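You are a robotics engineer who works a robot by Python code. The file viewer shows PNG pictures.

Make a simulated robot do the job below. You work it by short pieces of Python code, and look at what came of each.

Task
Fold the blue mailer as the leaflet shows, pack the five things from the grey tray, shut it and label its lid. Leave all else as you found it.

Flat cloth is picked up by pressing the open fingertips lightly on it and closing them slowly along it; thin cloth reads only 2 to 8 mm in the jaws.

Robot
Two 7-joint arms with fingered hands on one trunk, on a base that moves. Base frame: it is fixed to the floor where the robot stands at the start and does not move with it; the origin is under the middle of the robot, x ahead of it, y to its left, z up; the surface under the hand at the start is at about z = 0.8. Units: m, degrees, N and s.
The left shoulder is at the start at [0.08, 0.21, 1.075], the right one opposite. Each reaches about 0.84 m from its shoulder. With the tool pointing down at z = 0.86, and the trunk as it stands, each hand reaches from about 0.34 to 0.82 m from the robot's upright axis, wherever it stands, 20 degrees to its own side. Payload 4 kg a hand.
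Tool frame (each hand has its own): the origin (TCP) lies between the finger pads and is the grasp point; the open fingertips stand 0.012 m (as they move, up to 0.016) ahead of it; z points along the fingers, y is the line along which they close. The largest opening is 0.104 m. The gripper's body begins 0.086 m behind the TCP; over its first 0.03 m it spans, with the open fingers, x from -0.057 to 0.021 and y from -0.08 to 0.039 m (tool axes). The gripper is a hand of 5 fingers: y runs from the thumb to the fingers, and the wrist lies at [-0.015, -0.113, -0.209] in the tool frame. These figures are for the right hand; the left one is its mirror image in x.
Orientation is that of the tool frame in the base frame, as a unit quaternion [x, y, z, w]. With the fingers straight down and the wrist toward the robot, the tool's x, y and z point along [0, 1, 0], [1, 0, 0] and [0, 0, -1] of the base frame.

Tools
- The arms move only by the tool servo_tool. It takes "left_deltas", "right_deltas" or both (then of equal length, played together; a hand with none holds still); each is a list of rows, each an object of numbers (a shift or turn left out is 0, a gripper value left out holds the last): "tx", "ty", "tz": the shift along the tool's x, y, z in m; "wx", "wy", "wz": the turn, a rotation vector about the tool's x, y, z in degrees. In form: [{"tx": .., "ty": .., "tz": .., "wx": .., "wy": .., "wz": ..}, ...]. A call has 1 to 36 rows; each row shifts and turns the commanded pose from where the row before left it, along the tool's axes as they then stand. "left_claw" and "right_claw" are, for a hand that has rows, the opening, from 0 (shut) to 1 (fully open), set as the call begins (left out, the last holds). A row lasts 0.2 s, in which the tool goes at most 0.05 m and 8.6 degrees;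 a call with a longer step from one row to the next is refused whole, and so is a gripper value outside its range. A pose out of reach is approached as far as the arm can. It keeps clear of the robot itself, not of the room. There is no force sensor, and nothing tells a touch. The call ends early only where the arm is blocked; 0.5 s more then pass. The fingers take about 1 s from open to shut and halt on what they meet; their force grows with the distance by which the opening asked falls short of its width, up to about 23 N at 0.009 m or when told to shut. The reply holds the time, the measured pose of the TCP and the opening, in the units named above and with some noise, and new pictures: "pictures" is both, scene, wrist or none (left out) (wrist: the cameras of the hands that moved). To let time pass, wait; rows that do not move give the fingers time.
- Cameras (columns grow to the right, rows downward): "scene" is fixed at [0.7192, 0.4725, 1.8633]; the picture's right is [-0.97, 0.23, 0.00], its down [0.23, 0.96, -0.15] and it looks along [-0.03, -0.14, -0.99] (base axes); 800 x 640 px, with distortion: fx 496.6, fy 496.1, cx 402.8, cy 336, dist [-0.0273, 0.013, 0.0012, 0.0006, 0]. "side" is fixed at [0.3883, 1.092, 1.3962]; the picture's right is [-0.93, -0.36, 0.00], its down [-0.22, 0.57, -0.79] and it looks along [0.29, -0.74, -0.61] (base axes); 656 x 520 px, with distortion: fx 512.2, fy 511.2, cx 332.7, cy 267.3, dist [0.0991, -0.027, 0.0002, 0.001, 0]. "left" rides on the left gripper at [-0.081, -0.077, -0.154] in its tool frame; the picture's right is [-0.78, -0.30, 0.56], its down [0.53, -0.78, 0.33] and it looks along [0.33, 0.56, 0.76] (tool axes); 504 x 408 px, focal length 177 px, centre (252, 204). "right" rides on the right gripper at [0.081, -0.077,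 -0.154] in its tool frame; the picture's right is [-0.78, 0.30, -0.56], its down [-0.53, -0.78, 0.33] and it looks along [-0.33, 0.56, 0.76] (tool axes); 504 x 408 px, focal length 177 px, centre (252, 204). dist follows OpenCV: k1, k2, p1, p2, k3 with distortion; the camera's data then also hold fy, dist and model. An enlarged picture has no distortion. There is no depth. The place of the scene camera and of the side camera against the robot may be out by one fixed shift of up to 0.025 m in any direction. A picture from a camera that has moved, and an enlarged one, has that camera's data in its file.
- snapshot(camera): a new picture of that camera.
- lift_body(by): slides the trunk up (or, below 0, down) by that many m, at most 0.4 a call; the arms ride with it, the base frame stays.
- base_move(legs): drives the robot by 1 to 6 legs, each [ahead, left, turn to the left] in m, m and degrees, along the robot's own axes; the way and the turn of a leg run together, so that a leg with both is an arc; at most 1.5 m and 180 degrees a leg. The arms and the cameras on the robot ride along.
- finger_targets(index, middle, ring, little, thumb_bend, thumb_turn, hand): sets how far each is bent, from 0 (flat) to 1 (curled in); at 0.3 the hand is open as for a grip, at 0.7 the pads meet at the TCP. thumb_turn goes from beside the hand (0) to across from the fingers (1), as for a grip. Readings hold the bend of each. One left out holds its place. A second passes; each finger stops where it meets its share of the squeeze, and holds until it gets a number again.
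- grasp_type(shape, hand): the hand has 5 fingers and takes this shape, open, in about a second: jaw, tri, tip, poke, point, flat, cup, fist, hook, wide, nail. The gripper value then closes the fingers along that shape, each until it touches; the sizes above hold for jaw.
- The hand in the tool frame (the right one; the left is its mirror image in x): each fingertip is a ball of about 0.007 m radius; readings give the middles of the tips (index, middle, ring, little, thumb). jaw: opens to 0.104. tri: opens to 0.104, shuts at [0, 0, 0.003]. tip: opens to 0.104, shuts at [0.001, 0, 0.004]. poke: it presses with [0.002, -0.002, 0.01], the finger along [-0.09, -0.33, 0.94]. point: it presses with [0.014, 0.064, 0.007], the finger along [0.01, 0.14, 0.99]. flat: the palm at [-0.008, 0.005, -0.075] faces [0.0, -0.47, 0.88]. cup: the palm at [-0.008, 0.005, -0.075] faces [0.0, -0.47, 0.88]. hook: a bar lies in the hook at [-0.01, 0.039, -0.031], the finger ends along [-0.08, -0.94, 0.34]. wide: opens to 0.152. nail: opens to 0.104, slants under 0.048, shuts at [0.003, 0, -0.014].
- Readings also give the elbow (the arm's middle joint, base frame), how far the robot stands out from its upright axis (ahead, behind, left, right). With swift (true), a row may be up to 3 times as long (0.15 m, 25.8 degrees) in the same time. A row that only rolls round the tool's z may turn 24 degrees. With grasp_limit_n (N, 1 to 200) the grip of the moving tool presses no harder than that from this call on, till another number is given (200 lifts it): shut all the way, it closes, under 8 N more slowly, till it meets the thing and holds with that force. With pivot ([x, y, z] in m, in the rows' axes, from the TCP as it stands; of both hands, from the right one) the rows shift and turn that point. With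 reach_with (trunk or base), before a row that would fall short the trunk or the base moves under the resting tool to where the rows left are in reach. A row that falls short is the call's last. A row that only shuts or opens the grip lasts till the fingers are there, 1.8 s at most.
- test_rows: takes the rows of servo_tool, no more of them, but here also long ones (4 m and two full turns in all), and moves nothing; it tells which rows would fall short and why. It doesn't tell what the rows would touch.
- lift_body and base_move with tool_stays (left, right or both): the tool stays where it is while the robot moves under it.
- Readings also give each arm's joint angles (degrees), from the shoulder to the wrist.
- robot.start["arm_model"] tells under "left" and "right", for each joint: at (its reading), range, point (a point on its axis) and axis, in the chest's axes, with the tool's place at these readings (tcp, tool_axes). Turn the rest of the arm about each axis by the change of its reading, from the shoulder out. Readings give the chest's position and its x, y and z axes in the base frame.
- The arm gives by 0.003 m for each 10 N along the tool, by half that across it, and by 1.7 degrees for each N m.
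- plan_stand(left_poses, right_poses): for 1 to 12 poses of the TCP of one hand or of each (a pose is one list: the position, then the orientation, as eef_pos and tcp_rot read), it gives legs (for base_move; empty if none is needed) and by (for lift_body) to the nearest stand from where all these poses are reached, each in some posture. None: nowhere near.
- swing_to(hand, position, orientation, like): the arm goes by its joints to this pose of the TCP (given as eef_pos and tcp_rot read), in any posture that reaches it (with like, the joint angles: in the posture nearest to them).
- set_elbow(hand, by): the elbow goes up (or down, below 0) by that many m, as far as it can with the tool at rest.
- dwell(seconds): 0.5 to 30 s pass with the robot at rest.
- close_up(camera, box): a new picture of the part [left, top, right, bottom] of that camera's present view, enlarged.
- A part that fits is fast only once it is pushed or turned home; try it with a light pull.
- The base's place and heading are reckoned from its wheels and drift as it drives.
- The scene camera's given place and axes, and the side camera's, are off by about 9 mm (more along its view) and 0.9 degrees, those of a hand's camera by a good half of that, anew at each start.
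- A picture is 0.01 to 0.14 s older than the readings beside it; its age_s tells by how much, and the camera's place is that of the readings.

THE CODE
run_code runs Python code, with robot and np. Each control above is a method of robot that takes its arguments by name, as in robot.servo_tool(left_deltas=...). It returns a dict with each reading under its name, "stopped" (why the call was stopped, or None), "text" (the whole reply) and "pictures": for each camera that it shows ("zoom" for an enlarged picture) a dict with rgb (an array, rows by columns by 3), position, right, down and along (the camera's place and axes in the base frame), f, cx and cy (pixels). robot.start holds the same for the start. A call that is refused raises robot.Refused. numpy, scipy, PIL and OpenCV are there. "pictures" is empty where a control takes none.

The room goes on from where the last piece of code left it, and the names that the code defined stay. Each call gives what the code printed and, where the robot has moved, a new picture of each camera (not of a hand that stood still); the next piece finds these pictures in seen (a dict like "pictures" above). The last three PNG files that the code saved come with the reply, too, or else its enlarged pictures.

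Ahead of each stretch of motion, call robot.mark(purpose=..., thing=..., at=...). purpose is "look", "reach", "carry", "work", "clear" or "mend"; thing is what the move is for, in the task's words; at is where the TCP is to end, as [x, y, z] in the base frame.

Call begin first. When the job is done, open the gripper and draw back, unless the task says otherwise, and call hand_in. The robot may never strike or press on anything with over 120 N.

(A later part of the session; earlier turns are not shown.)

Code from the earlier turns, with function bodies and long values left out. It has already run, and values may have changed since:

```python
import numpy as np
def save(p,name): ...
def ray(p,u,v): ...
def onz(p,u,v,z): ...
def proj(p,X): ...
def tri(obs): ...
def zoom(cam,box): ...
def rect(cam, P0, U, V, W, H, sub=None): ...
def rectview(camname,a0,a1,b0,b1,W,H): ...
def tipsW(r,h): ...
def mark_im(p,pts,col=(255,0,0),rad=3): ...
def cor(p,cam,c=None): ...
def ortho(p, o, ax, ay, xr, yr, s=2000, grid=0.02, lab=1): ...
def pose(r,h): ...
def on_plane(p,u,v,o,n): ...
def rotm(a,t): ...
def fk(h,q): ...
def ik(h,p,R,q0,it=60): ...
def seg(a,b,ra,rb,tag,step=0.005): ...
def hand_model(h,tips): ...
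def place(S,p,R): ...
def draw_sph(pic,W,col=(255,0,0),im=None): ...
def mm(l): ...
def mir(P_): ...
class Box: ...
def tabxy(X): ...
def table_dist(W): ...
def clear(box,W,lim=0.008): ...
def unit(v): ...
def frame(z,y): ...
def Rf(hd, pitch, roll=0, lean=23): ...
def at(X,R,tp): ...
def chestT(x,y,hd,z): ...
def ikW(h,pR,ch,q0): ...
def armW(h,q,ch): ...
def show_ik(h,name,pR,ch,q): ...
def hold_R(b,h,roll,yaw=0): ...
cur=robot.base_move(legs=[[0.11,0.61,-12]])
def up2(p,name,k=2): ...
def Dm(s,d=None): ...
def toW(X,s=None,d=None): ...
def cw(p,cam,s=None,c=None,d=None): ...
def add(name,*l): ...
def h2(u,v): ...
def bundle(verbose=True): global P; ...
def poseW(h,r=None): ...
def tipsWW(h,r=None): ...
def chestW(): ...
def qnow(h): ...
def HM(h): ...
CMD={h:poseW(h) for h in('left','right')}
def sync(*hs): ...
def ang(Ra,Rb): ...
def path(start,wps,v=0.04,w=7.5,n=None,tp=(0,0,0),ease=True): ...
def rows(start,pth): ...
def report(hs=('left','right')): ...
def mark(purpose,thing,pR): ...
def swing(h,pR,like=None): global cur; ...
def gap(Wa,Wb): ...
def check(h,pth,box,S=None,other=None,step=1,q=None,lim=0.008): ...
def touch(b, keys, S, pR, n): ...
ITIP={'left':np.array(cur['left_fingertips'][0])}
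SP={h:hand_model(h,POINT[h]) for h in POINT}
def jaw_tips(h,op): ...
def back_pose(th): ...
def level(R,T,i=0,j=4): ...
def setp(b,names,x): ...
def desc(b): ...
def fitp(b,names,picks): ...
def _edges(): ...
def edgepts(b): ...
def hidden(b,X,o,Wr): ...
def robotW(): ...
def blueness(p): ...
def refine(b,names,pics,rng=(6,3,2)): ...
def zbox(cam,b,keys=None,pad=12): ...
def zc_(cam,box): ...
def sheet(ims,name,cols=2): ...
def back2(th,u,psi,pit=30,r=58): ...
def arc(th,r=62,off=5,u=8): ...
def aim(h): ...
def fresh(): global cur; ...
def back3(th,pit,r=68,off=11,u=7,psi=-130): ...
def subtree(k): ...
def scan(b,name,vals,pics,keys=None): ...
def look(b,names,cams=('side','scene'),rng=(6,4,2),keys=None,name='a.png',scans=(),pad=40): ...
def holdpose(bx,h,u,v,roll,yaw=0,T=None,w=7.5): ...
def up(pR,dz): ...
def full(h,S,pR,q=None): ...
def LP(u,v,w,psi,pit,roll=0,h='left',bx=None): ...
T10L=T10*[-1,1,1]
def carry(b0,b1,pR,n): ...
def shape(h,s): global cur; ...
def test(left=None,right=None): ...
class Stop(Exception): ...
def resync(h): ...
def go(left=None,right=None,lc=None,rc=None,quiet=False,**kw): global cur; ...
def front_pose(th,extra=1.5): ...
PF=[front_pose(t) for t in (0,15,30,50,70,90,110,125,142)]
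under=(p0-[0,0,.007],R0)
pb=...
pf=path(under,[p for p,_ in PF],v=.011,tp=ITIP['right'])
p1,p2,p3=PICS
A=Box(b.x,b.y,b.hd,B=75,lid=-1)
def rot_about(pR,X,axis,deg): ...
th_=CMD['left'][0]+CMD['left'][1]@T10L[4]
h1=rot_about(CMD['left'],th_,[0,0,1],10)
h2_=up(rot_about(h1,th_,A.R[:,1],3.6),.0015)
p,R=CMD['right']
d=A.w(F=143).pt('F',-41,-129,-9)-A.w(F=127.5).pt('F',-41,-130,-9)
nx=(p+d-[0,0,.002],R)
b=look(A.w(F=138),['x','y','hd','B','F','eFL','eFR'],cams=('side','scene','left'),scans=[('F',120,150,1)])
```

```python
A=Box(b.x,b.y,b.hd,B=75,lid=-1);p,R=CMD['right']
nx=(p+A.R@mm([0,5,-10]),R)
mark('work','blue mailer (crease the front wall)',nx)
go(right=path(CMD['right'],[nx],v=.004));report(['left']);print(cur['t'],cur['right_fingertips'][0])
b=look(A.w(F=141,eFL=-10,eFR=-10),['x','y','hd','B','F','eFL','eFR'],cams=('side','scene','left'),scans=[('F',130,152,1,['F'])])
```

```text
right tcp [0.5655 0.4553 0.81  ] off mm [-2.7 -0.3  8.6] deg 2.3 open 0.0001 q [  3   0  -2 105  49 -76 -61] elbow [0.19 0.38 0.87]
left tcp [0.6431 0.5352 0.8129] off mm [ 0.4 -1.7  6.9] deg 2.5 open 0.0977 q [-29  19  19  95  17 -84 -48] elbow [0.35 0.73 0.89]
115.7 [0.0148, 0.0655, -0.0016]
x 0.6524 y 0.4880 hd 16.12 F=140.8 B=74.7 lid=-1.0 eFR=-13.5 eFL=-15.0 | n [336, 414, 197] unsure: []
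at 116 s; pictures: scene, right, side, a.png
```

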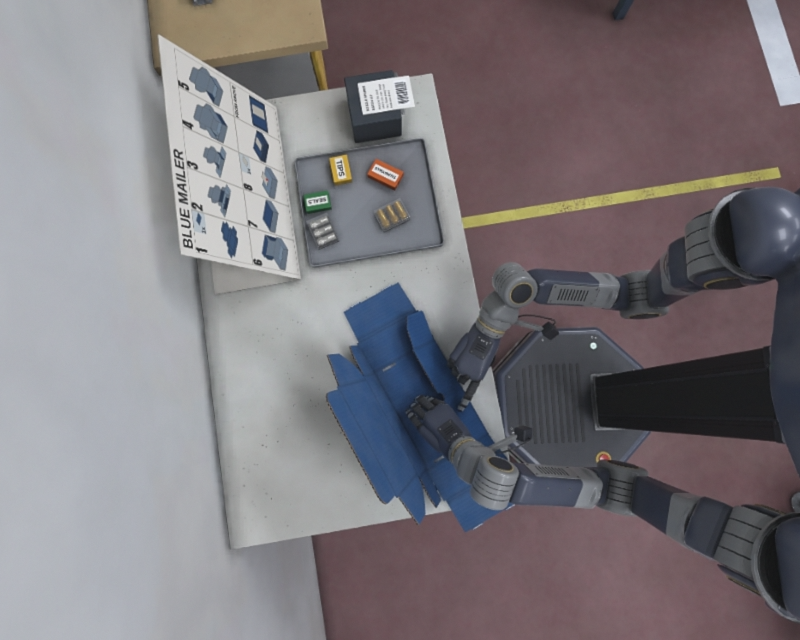

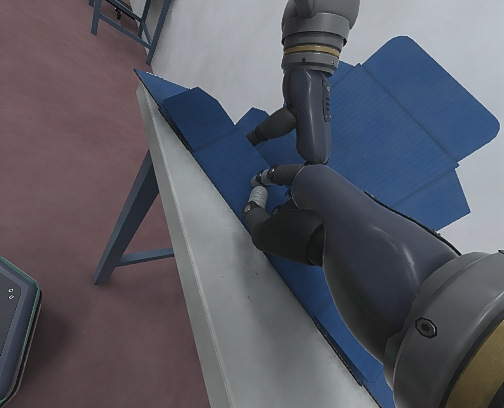

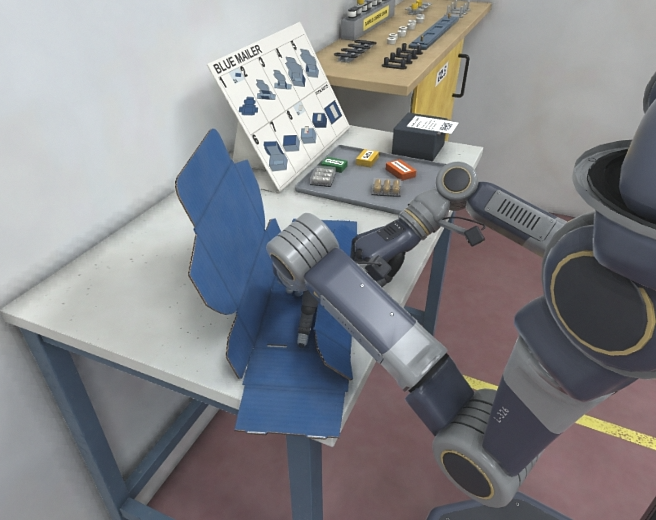

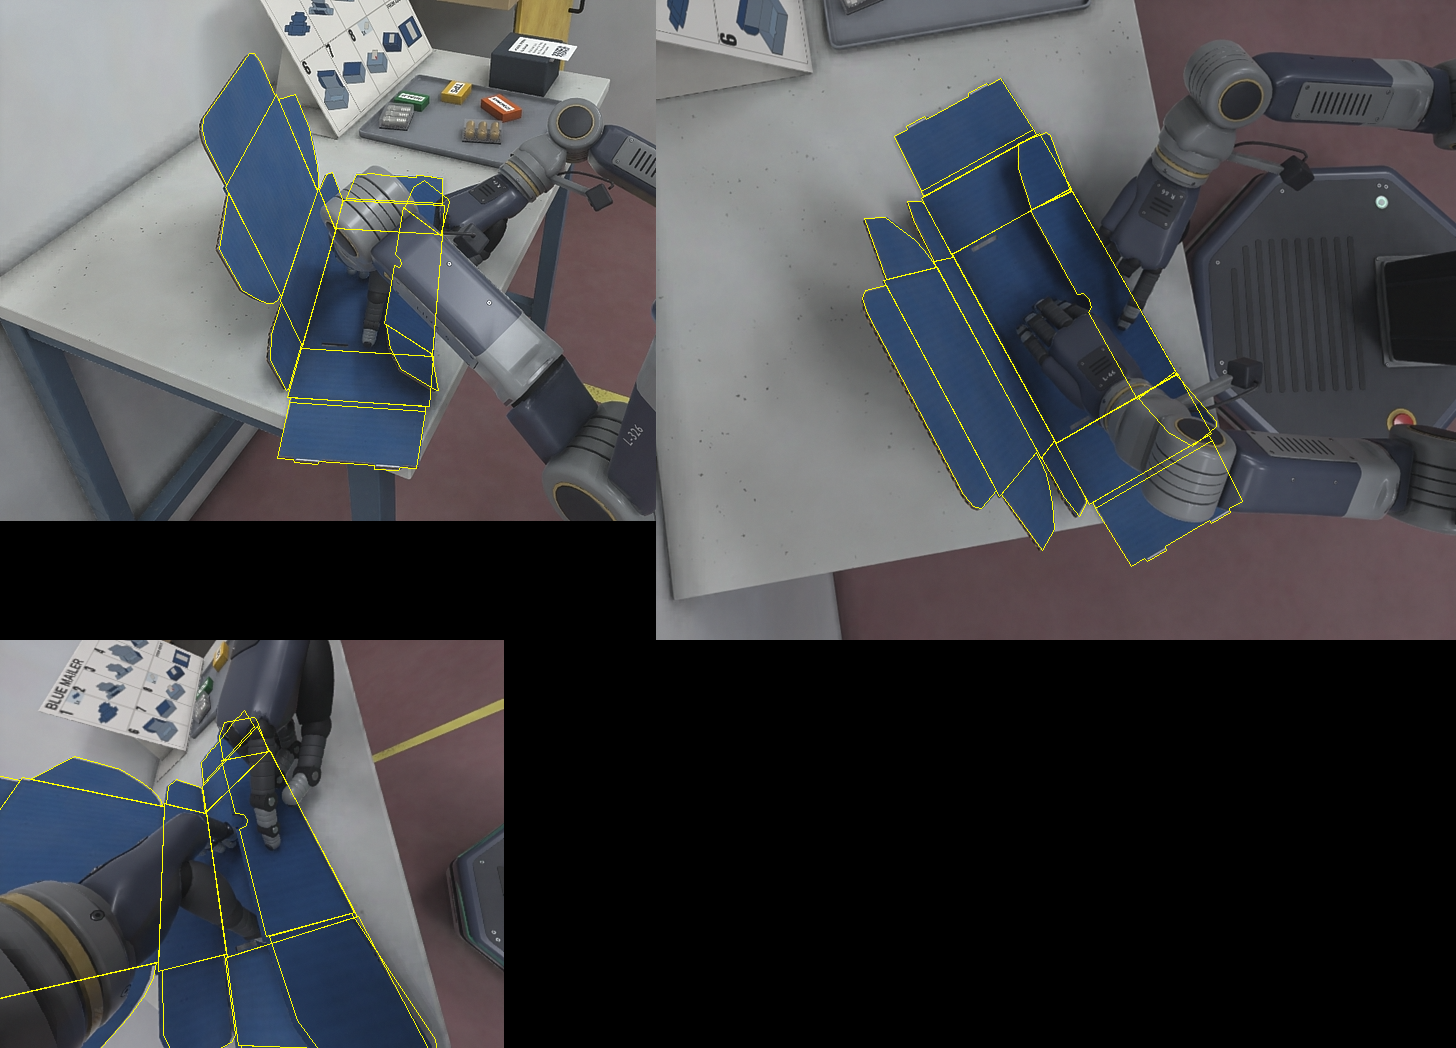

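```python
A=Box(b.x,b.y,b.hd,B=75,lid=-1,F=83)
WL=np.vstack([place(HM('left'),*poseW('left')),armW('left',qnow('left'),chestW())])
def ear_pose(bx,key,phi,h,psi,pit,s=52,r=48,roll=0,extra=1.0):
    bb=bx.w(**{key:phi});su=1 if key[2]=='R' else -1;sv=1 if key[1]=='B' else -1
    n=bb.frames()[key][0][:,2];R=Rf(bx.hd+psi,pit,roll)
    p,R=touch(bb,[key],SP[h][np.isin(SP[h][:,4],[0,8])],at(bb.pt(key,su*(112.5+s),sv*(75+r),-8.5),R,ITIP[h]),n)
    return (p-n*extra/1000,R),bb
def fr(th,u,r,off,psi,pit): return at(A.w(F=th).pt('F',u,-75-r,-off),Rf(A.hd+psi,pit),ITIP['right'])
phis=[-8,20,45,70,95,120,143]
PE=[ear_pose(A,'eFR',f,'right',np.interp(f,[0,143],[35,92]),np.interp(f,[0,60,143],[45,52,66]),r=np.interp(f,[0,143],[44,50])) for f in phis]
rel=[fr(128,-38,54,9,33,48),fr(100,-30,54,10,33,45),fr(74,10,52,14,33,42),fr(70,120,46,14,34,43),PE[0][0]]
pr_=path(CMD['right'],rel,v=[.012,.016,.02,.04,.025],tp=ITIP['right'])
q=check('right',pr_[-8:],A,step=2,lim=0.012)
check('right',[p for p,_ in PE],[bb for _,bb in PE],q=q,other=WL,lim=0.015)
if test(right=pr_+[p for p,_ in PE]):
    mark('reach','blue mailer (front right ear)',PE[0][0])
    go(right=pr_)
    b=look(A,['x','y','hd','B','F','eFL','eFR'],cams=('side','scene','left'),scans=[('F',60,100,1)])
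```

```text
0 [  8  -4   3 110  56 -82 -66]  itip-F:-5.0 index-F:-0.4 
2 [ 12  -3   8 106  61 -88 -74]   
4 [ 19  10  14  93  60 -99 -81]   
6 [  24   21   12   82   57 -103  -84]  itip-eFR:9.8 
7 [  26   23   10   80   56 -104  -84]  itip-eFR:7.2 index-eFR:11.5 
0 [  27   23    9   80   57 -103  -84]  itip-eFR:0.4 index-eFR:3.8 (169, 'itip', 'index')
1 [  27   32    4   69   56 -105  -86]  itip-eFR:-0.3 index-eFR:4.5 (158, 'itip', 'middle')
2 [  25   41   -2   58   56 -106  -90]  itip-eFR:-0.8 index-eFR:4.5 (140, 'itip', 'middle')
3 [  21   48   -8   49   56 -106  -95]  itip-eFR:-1.1 index-eFR:4.2 (119, 'itip', 'middle')
4 [  18   54  -14   43   57 -108  -98]  itip-eFR:-1.3 index-eFR:3.6 (96, 'itip', 'middle')
5 [  14   57  -19   41   57 -109 -102]  itip-eFR:-1.3 index-eFR:3.2 (77, 'itip', 'middle')
6 [  12   58  -25   43   58 -111 -105]  itip-eFR:-1.1 index-eFR:3.1 (70, 'itip', 'middle')
every row is in reach
right tcp [0.5781 0.2518 0.8182] off mm [-0.   1.2 -1. ] deg 0.1 open 0.0958 q [  23   22   15   80   55 -105  -85] elbow [0.29 0.33 0.89]
x 0.6524 y 0.4879 hd 16.17 F=82.7 B=74.7 lid=-1.0 eFR=-1.4 eFL=-0.1 | n [356, 446, 376] unsure: []
at 121 s; pictures: scene, right, side, a.png
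```

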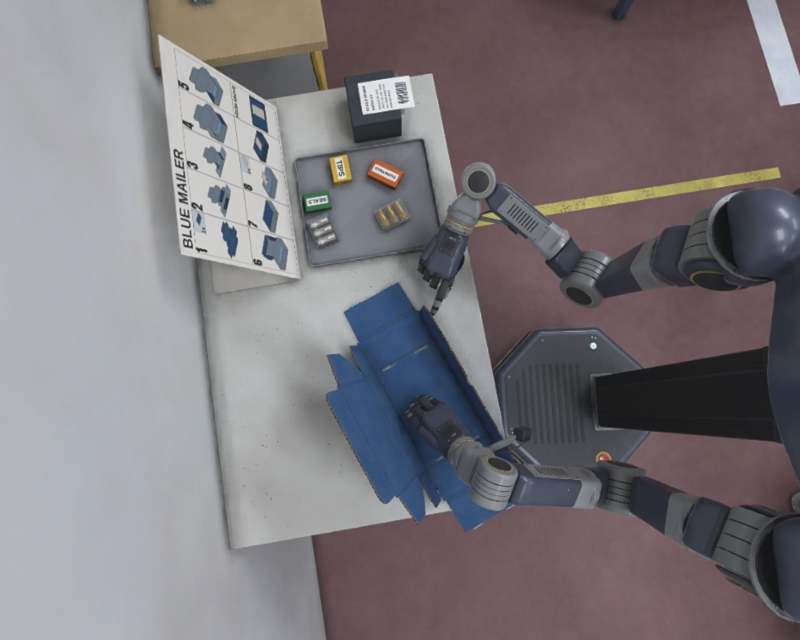

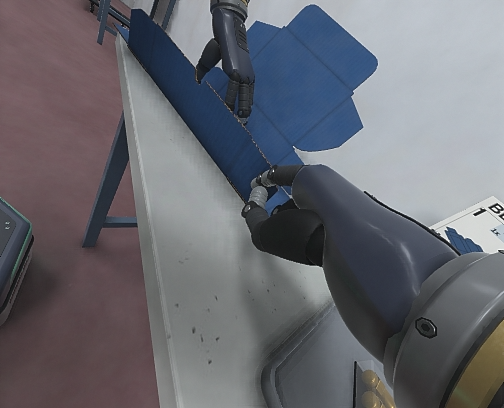

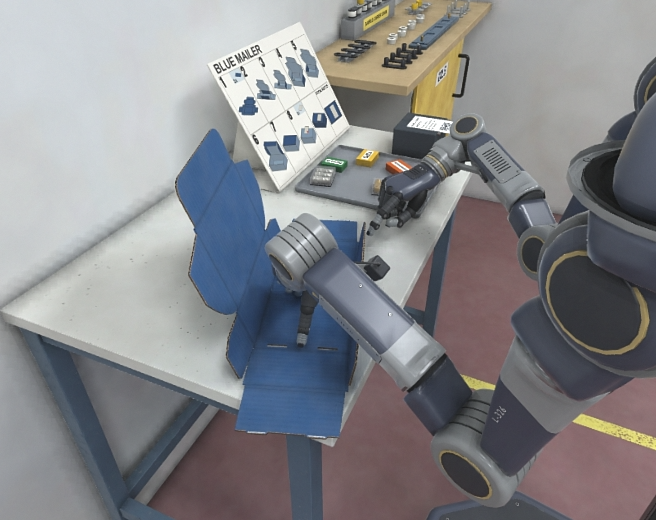

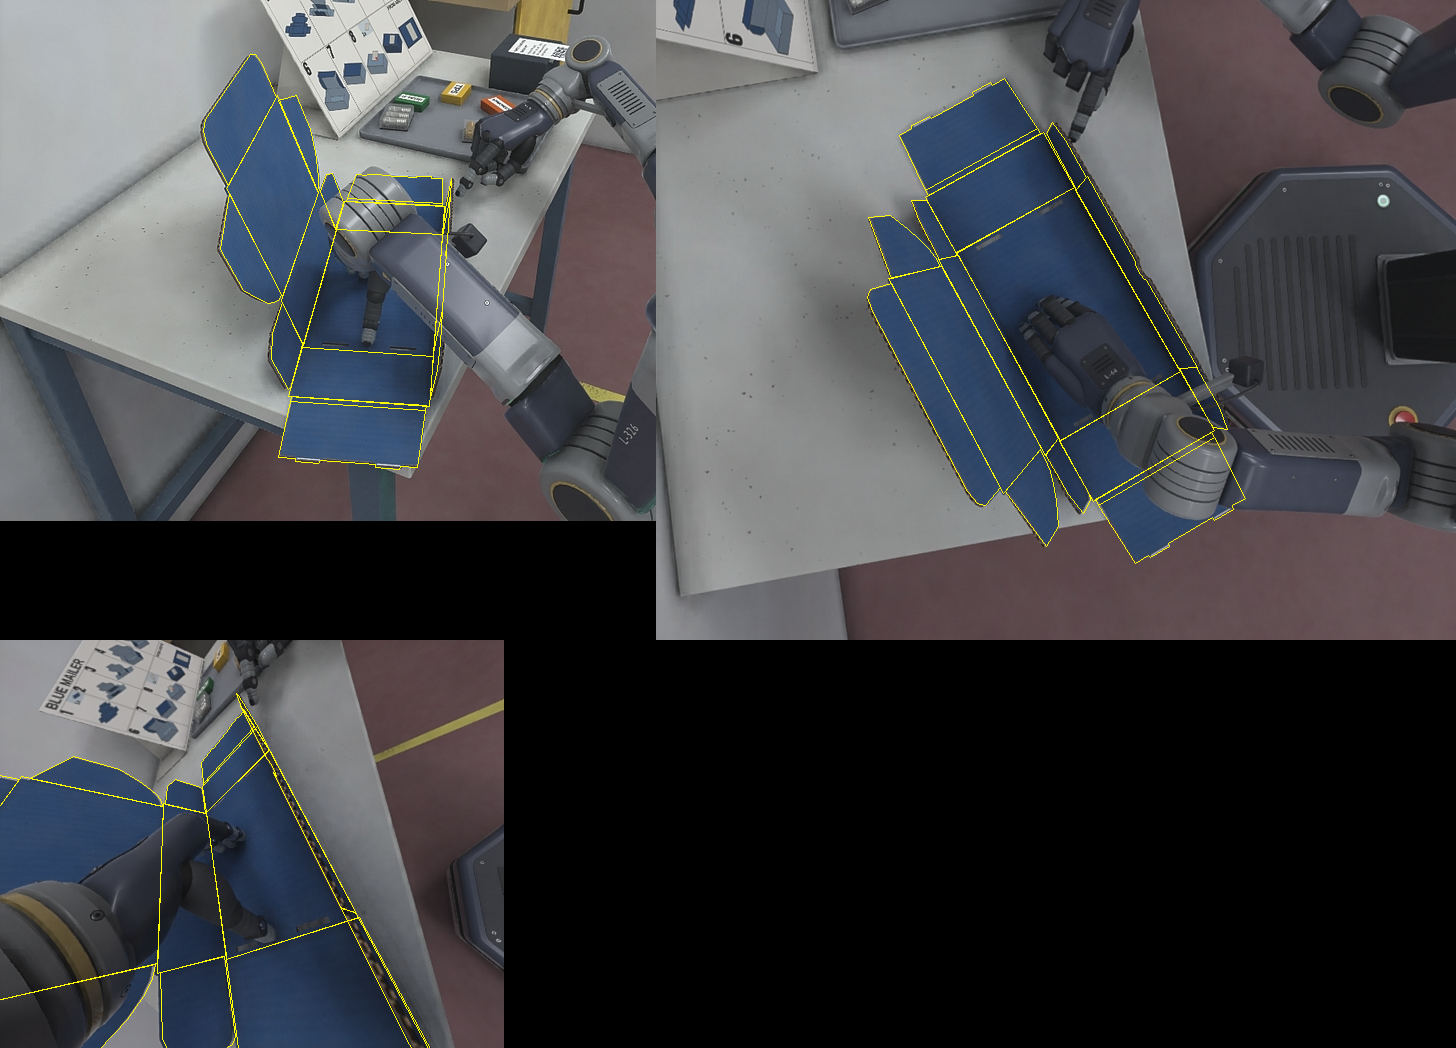

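```python
A=Box(b.x,b.y,b.hd,B=75,lid=-1,F=83)
phis=[20,45,70,95,120,148]
PE=[ear_pose(A.w(F=np.interp(f,[0,45,90,145],[88,89,83,77])),'eFR',f,'right',np.interp(f,[0,143],[35,88]),np.interp(f,[0,60,143],[45,52,64]),r=np.interp(f,[0,143],[44,48])) for f in phis]
check('right',[p for p,_ in PE],[bb for _,bb in PE],other=WL,lim=0.015,step=5)
pr_=path(CMD['right'],[p for p,_ in PE],v=.014,tp=ITIP['right'])
if test(right=pr_):
    mark('work','blue mailer (fold the front right ear in)',PE[-1][0])
    go(right=pr_)
    b=look(A.w(eFR=140),['x','y','hd','B','F','eFR'],cams=('side','scene','left'),scans=[('F',60,100,1,['F','eFL']),('eFR',100,160,1)])
```

```text
0 [  23   32    9   69   53 -105  -87]  itip-eFR:1.4 index-eFR:8.1 (158, 'itip', 'middle')
5 [  13   53  -19   50   55 -113 -101]  itip-eFR:2.0 index-eFR:6.4 (73, 'itip', 'index')
every row is in reach
right tcp [0.6537 0.3462 0.8528] off mm [ 1.1  0.9 -0. ] deg 0.3 open 0.0002 q [  10   53  -13   50   51 -115 -102] elbow [0.42 0.29 0.98]
x 0.6529 y 0.4879 hd 16.24 F=75.0 B=74.8 lid=-1.0 eFR=145.8 | n [336, 421, 299] unsure: []
at 126 s; pictures: scene, right, side, a.png
```

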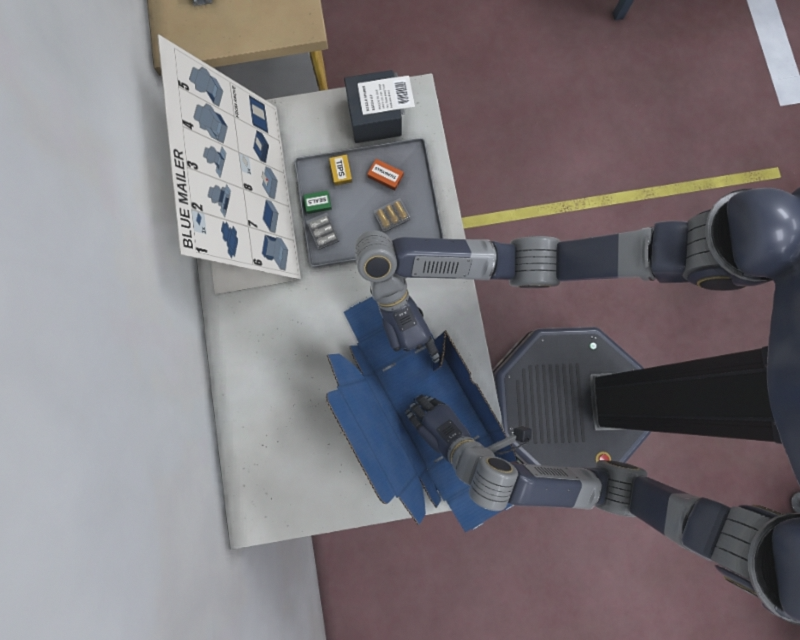

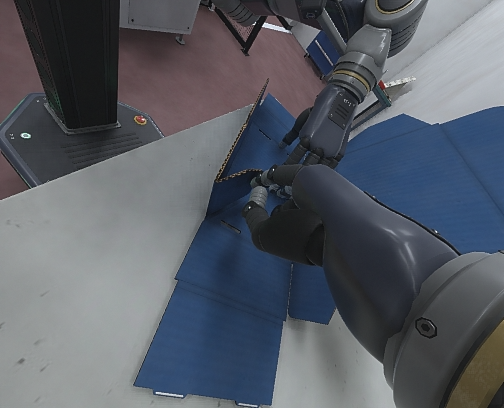

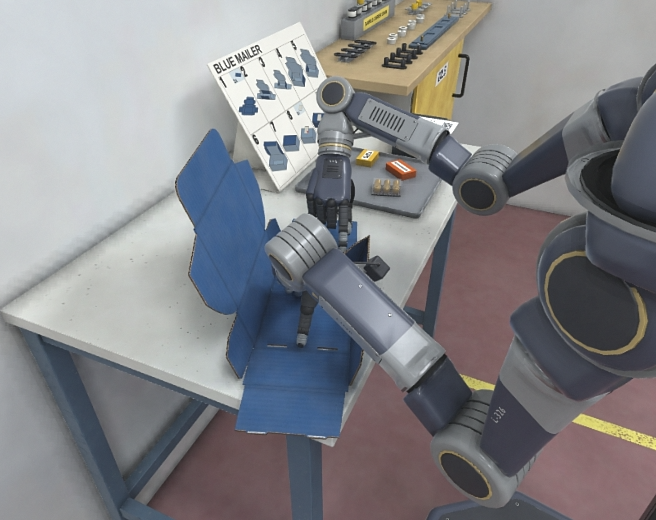

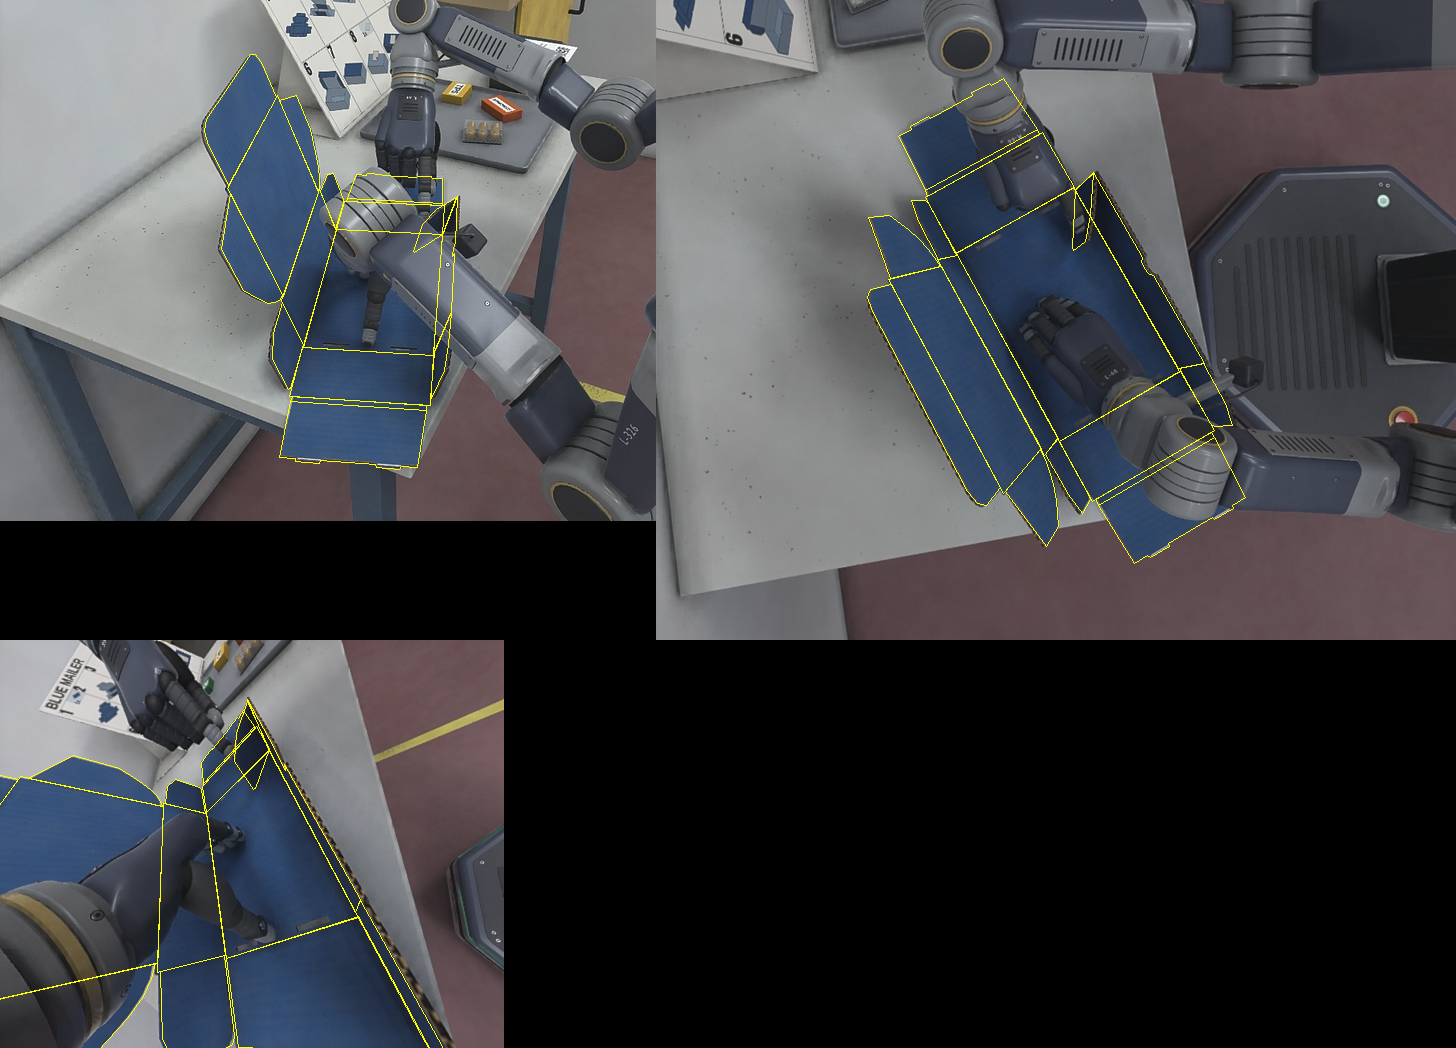

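```python
A=Box(b.x,b.y,b.hd,B=75,lid=-1,F=80,eFR=86)
rel=[ear_pose(A.w(F=80),'eFR',f,'right',ps,62,r=47)[0] for f,ps in((120,78),(95,68),(72,58))]
phis=[-6,20,45,70,95,120,148]
PE=[ear_pose(A.w(B=np.interp(f,[-6,20,45,90,145],[75,80,81,76,70])),'eBR',f,'right',np.interp(f,[0,70,148],[52,45,25]),np.interp(f,[0,60,143],[55,58,62]),r=np.interp(f,[0,60,143],[43,44,47]),s=np.interp(f,[0,70],[58,53])) for f in phis]
via=[LP(190,20,62,52,58,0,'right'),LP(203,92,50,52,55,0,'right')]
pr_=path(CMD['right'],rel+via+[PE[0][0]],v=[.015,.015,.015,.035,.035,.015],tp=ITIP['right'])
q=check('right',pr_[5:],A,step=1,lim=0.012)
check('right',[p for p,_ in PE],[bb for _,bb in PE],q=q,other=WL,lim=0.015)
for p,_ in PE: print(np.round(A.B(p[0]+p[1]@ITIP['right'])),end='')
pe=path(PE[0][0],[p for p,_ in PE[1:]],v=.014,tp=ITIP['right'])
test(right=pr_+pe)
```

```text
0 [  21   47   -7   57   50 -106  -86]   
1 [  21   54   -8   44   52 -100  -89]   
2 [ 19  62  -8  29  53 -94 -93]   
3 [  15   74   -7    3   55  -84 -103] IK!0.007  
4 [  15   74   -7    3   56  -81 -103] IK!0.017 itip-eBR:10.9 
5 [  13   73   -7    3   56  -80 -102] IK!0.018 itip-eBR:7.7 index-eBR:9.5 
6 [  12   73   -7    3   57  -79 -102] IK!0.016 index-eBR:4.8 itip-eBR:5.7 
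7 [  11   72   -7    3   57  -78 -101] IK!0.014 thumb-eBR:4.0 index-eBR:4.6 itip-eBR:8.8 
0 [  11   72   -7    3   57  -78 -101] IK!0.014 index-eBR:-0.5 itip-eBR:2.2 thumb-eBR:7.8 (159, 'itip', 'little')
1 [ 15  64  -9  21  56 -86 -93]  index-eBR:0.1 itip-eBR:0.2 thumb-eBR:13.6 (152, 'itip', 'little')
2 [ 17  54 -10  42  55 -90 -83]  index-eBR:0.7 itip-eBR:0.7 (134, 'itip', 'middle')
3 [ 18  47 -12  55  53 -92 -75]  itip-eBR:0.1 index-eBR:2.4 (113, 'itip', 'middle')
4 [ 18  40 -13  69  50 -90 -64]  itip-eBR:-0.0 index-eBR:5.4 (90, 'itip', 'middle')
5 [ 16  36 -15  78  46 -88 -53]  itip-eBR:-0.0 index-eBR:8.3 thumb-eFR:13.3 (70, 'itip', 'middle')
6 [ 13  33 -17  83  39 -83 -42]  itip-eBR:0.1 index-eBR:10.6 (55, 'itip', 'little')
[168. 112.  36.][171.  77.  45.][159.  52.  50.][140.  39.  54.][118.  34.  59.][94. 40. 61.][73. 57. 58.]right hand would fall short: row 9, 10 (row 9: joint 4 at its end (1 is at the shoulder); short by 0.009 m and 0.0 degrees; another posture of the arm reaches the last pose; with reach_with the robot looks for a place from which the rows are in reach)
at 126 s; pictures: scene, side
```

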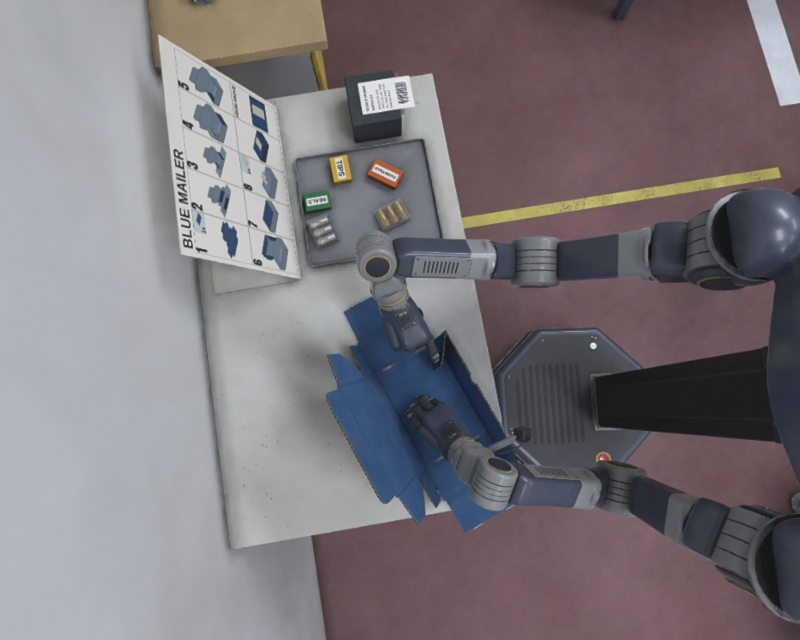

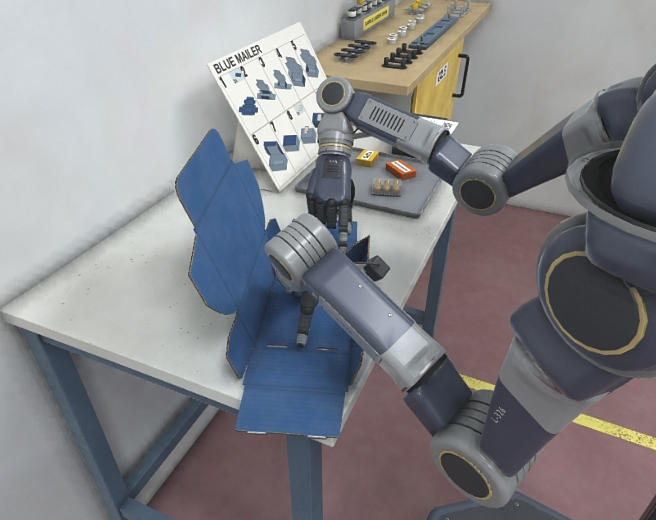

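```python
phis=[-6,20,45,70,95,120,148]
PE=[ear_pose(A.w(B=np.interp(f,[-6,20,45,90,145],[75,80,81,76,70])),'eBR',f,'right',np.interp(f,[0,50,95,148],[32,42,42,25]),np.interp(f,[0,60,143],[66,62,63]),r=np.interp(f,[0,60,143],[46,46,47]),s=np.interp(f,[0,70],[55,53])) for f in phis]
via=[LP(170,30,72,42,62,0,'right'),LP(180,92,80,33,66,0,'right')]
pr_=path(CMD['right'],rel+via+[PE[0][0]],v=[.015,.015,.015,.035,.03,.013],tp=ITIP['right'])
q=check('right',pr_[5:],A,step=1,lim=0.012)
check('right',[p for p,_ in PE],[bb for _,bb in PE],q=q,other=WL,lim=0.015)
for p,_ in PE: print(np.round(A.B(p[0]+p[1]@ITIP['right'])),end='')
pe=path(PE[0][0],[p for p,_ in PE[1:]],v=.014,tp=ITIP['right'])
test(right=pr_+pe)
```

```text
0 [  20   45   -7   63   49 -106  -82]   
1 [  20   48   -8   59   49 -100  -76]   
2 [ 18  51  -9  55  47 -94 -71]   
3 [ 15  56 -10  49  45 -89 -67]   
4 [ 14  57 -11  47  44 -87 -62]   
5 [ 13  58 -12  46  44 -85 -62]   
6 [ 13  57 -13  44  44 -83 -62]  itip-eBR:8.9 
7 [ 12  56 -13  43  44 -81 -63]  index-eBR:6.0 itip-eBR:6.0 
8 [ 12  56 -14  43  45 -79 -63]  index-eBR:3.4 thumb-eBR:4.6 itip-eBR:7.1 
0 [ 12  56 -14  43  45 -79 -63]  index-eBR:-1.1 itip-eBR:1.2 thumb-eBR:10.1 (156, 'itip', 'little')
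1 [ 16  53 -14  49  47 -85 -67]  index-eBR:-0.3 itip-eBR:-0.3 thumb-eBR:12.1 (150, 'itip', 'little')
2 [ 18  50 -14  53  50 -89 -71]  index-eBR:0.4 itip-eBR:0.4 (134, 'itip', 'middle')
3 [ 19  47 -15  60  51 -91 -69]  itip-eBR:0.1 index-eBR:1.8 (113, 'itip', 'middle')
4 [ 19  44 -17  65  51 -92 -65]  itip-eBR:-0.0 index-eBR:5.3 (90, 'itip', 'middle')
5 [ 18  38 -19  76  47 -88 -53]  itip-eBR:-0.0 index-eBR:8.0 (70, 'itip', 'middle')
6 [ 14  34 -21  82  40 -83 -40]  itip-eBR:0.1 index-eBR:10.4 (55, 'itip', 'little')
[165. 111.  39.][169.  78.  48.][159.  53.  52.][140.  39.  56.][118.  35.  60.][94. 40. 61.][73. 57. 58.]every row is in reach
at 126 s; pictures: scene, side
```

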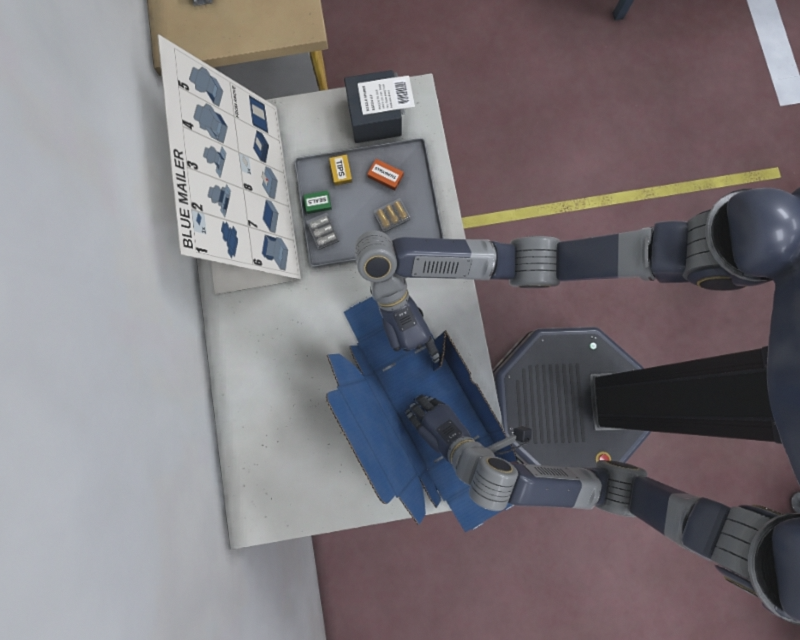

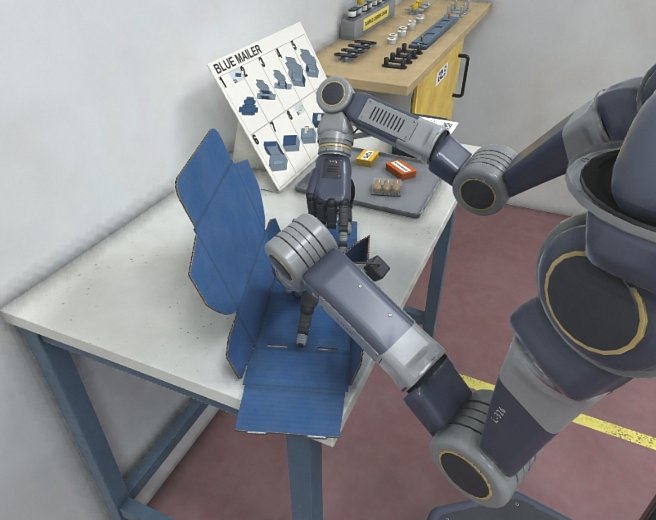

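```python
mark('reach','blue mailer (back right ear)',PE[0][0])
go(right=pr_)
b=look(A,['x','y','hd','B','F','eFR','eBR'],cams=('side','scene','left'),scans=[('F',60,100,1,['F','eFL']),('eFR',50,120,1)])
```

```text
right tcp [0.7743 0.3035 0.839 ] off mm [ 0.3 -0.7  0.9] deg 0.3 open 0.096 q [  9  55  -5  44  38 -82 -65] elbow [0.43 0.29 0.99]
x 0.6528 y 0.4876 hd 16.27 F=74.8 B=74.8 lid=-1.0 eFR=77.6 eBR=-1.1 | n [349, 417, 284] unsure: []
at 130 s; pictures: scene, right, side, a.png
```

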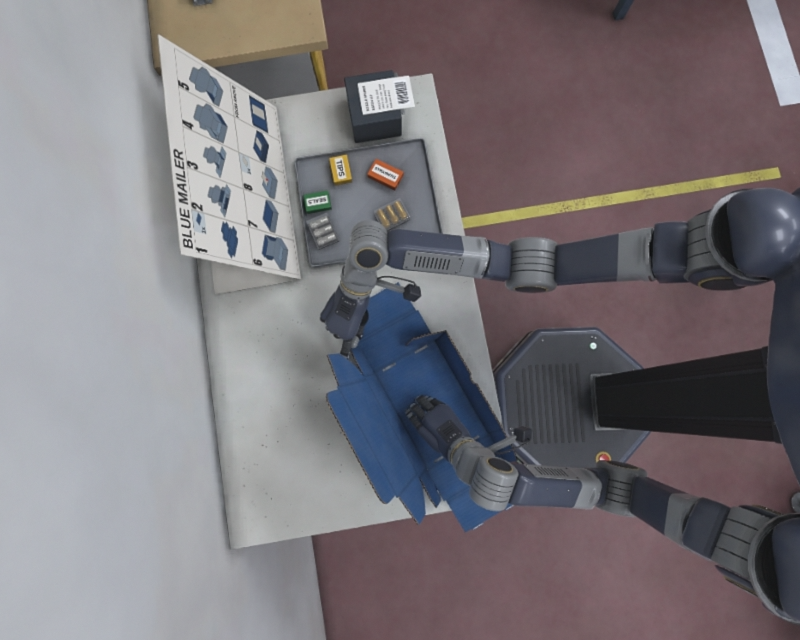

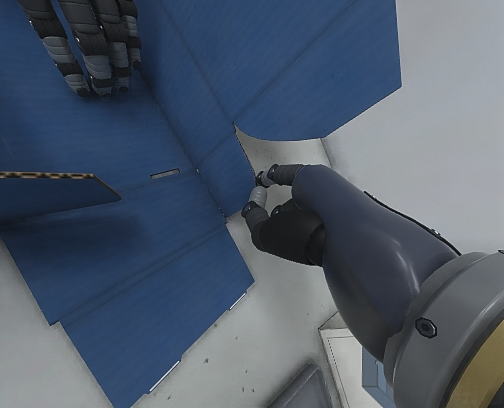

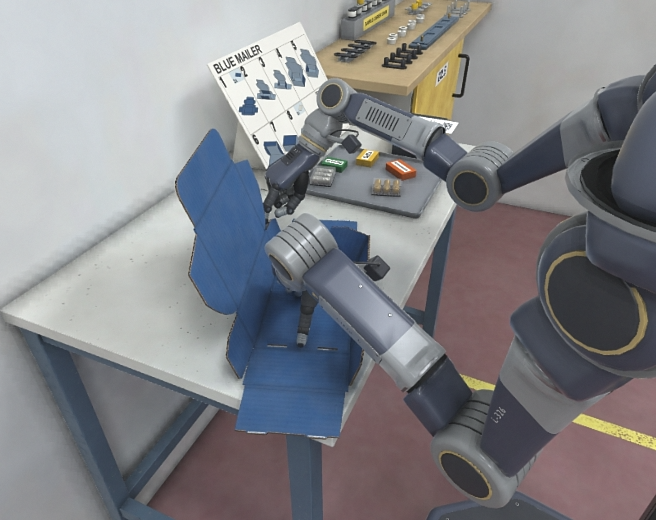

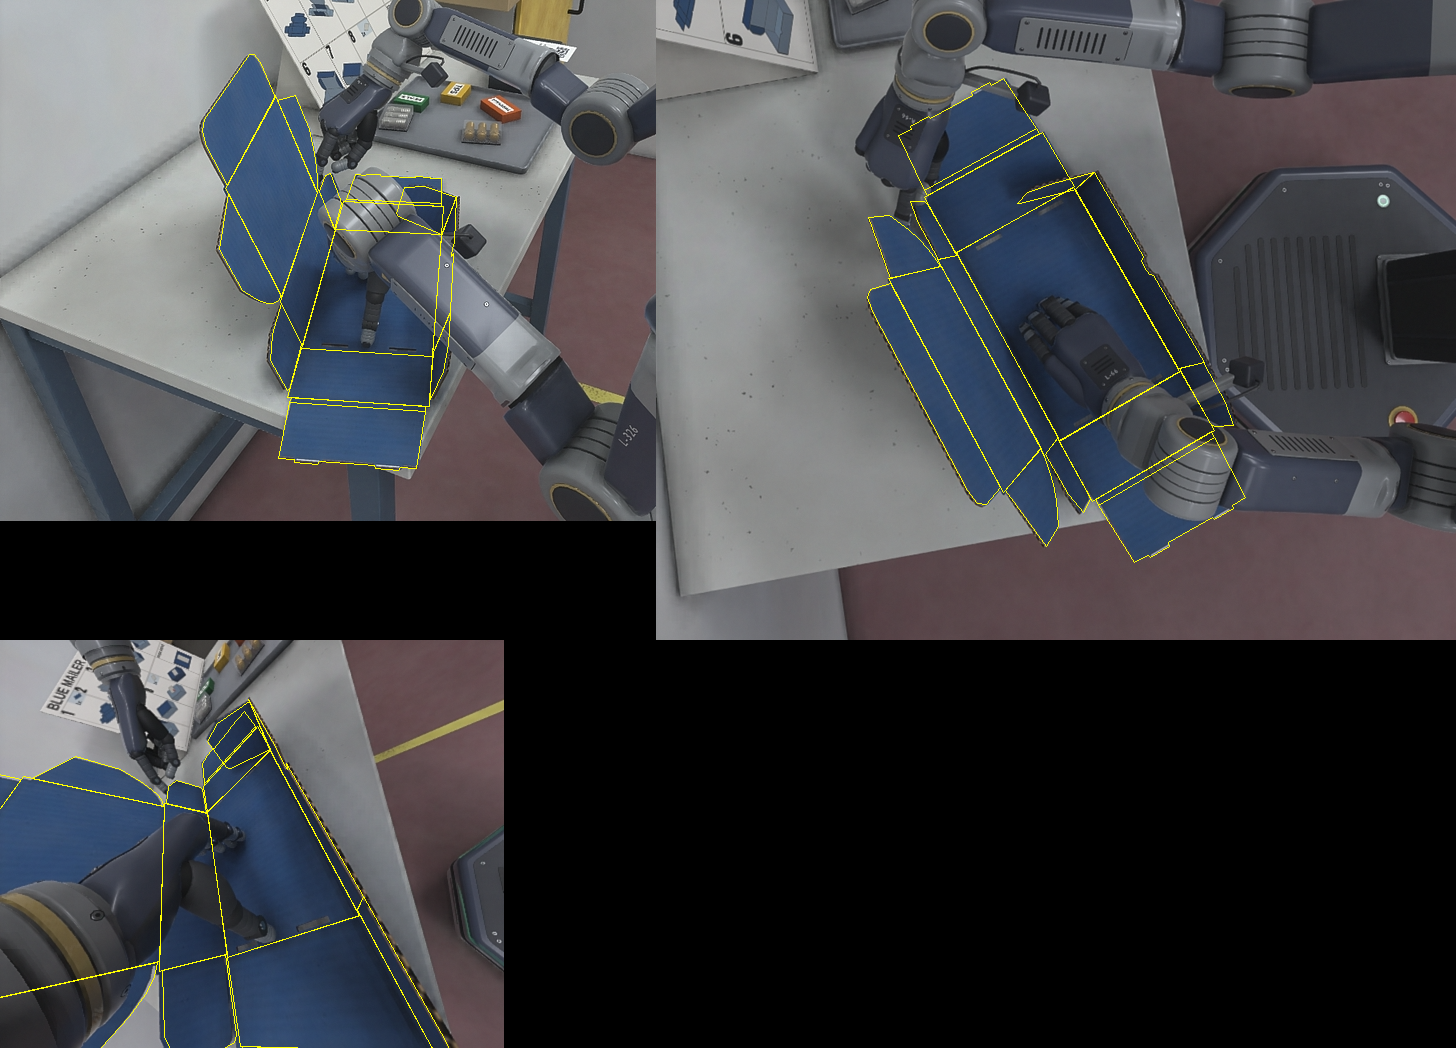

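```python
A=Box(b.x,b.y,b.hd,B=75,lid=-1,F=75,eFR=78)
phis=[20,45,70,95,120,140,158]
PE=[ear_pose(A.w(B=np.interp(f,[20,45,90,158],[82,85,85,81])),'eBR',f,'right',np.interp(f,[0,50,95,158],[32,42,42,24]),np.interp(f,[0,60,143],[66,63,63]),r=np.interp(f,[0,60,158],[46,47,44]),s=np.interp(f,[0,70],[55,53])) for f in phis]
check('right',[p for p,_ in PE],[bb for _,bb in PE],other=WL,lim=0.012)
pe=path(CMD['right'],[p for p,_ in PE],v=.014,tp=ITIP['right'])
if test(right=pe):
    mark('work','blue mailer (fold the back right ear in)',PE[-1][0])
    go(right=pe)
    b=look(A.w(eBR=150),['x','y','hd','B','F','eFR','eBR'],cams=('side','scene','right'),scans=[('B',60,100,1,['B','lid','tuck','flL','flR']),('eBR',120,175,1)])
```

```text
0 [ 12  52  -5  49  41 -87 -69]  index-eBR:1.1 itip-eBR:1.1 (151, 'itip', 'middle')
1 [ 14  49  -6  54  44 -92 -73]  itip-eBR:0.6 index-eBR:0.9 (134, 'itip', 'middle')
2 [ 15  45  -7  61  45 -94 -71]  itip-eBR:0.9 index-eBR:1.7 (113, 'itip', 'middle')
3 [ 14  42  -8  67  45 -95 -68]  itip-eBR:1.3 index-eBR:3.6 (90, 'itip', 'middle')
4 [ 13  36  -9  77  42 -92 -57]  itip-eBR:1.6 thumb-eFR:3.2 index-eBR:5.0 (68, 'itip', 'middle')
5 [ 10  32 -10  82  39 -88 -49]  itip-eBR:1.8 index-eBR:6.1 (54, 'itip', 'middle')
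6 [  8  31 -12  84  35 -84 -42]  itip-eBR:2.0 index-eBR:6.8 (48, 'itip', 'little')
every row is in reach
right tcp [0.6825 0.3873 0.8459] off mm [-1.1  0.3  1. ] deg 0.1 open 0.0 q [  4  30  -6  84  33 -86 -44] elbow [0.34 0.34 0.9 ]
x 0.6519 y 0.4870 hd 16.02 F=74.4 B=69.8 lid=-1.0 eFR=76.4 eBR=149.7 | n [367, 488, 167] unsure: []
at 134 s; pictures: scene, right, side, a.png
```

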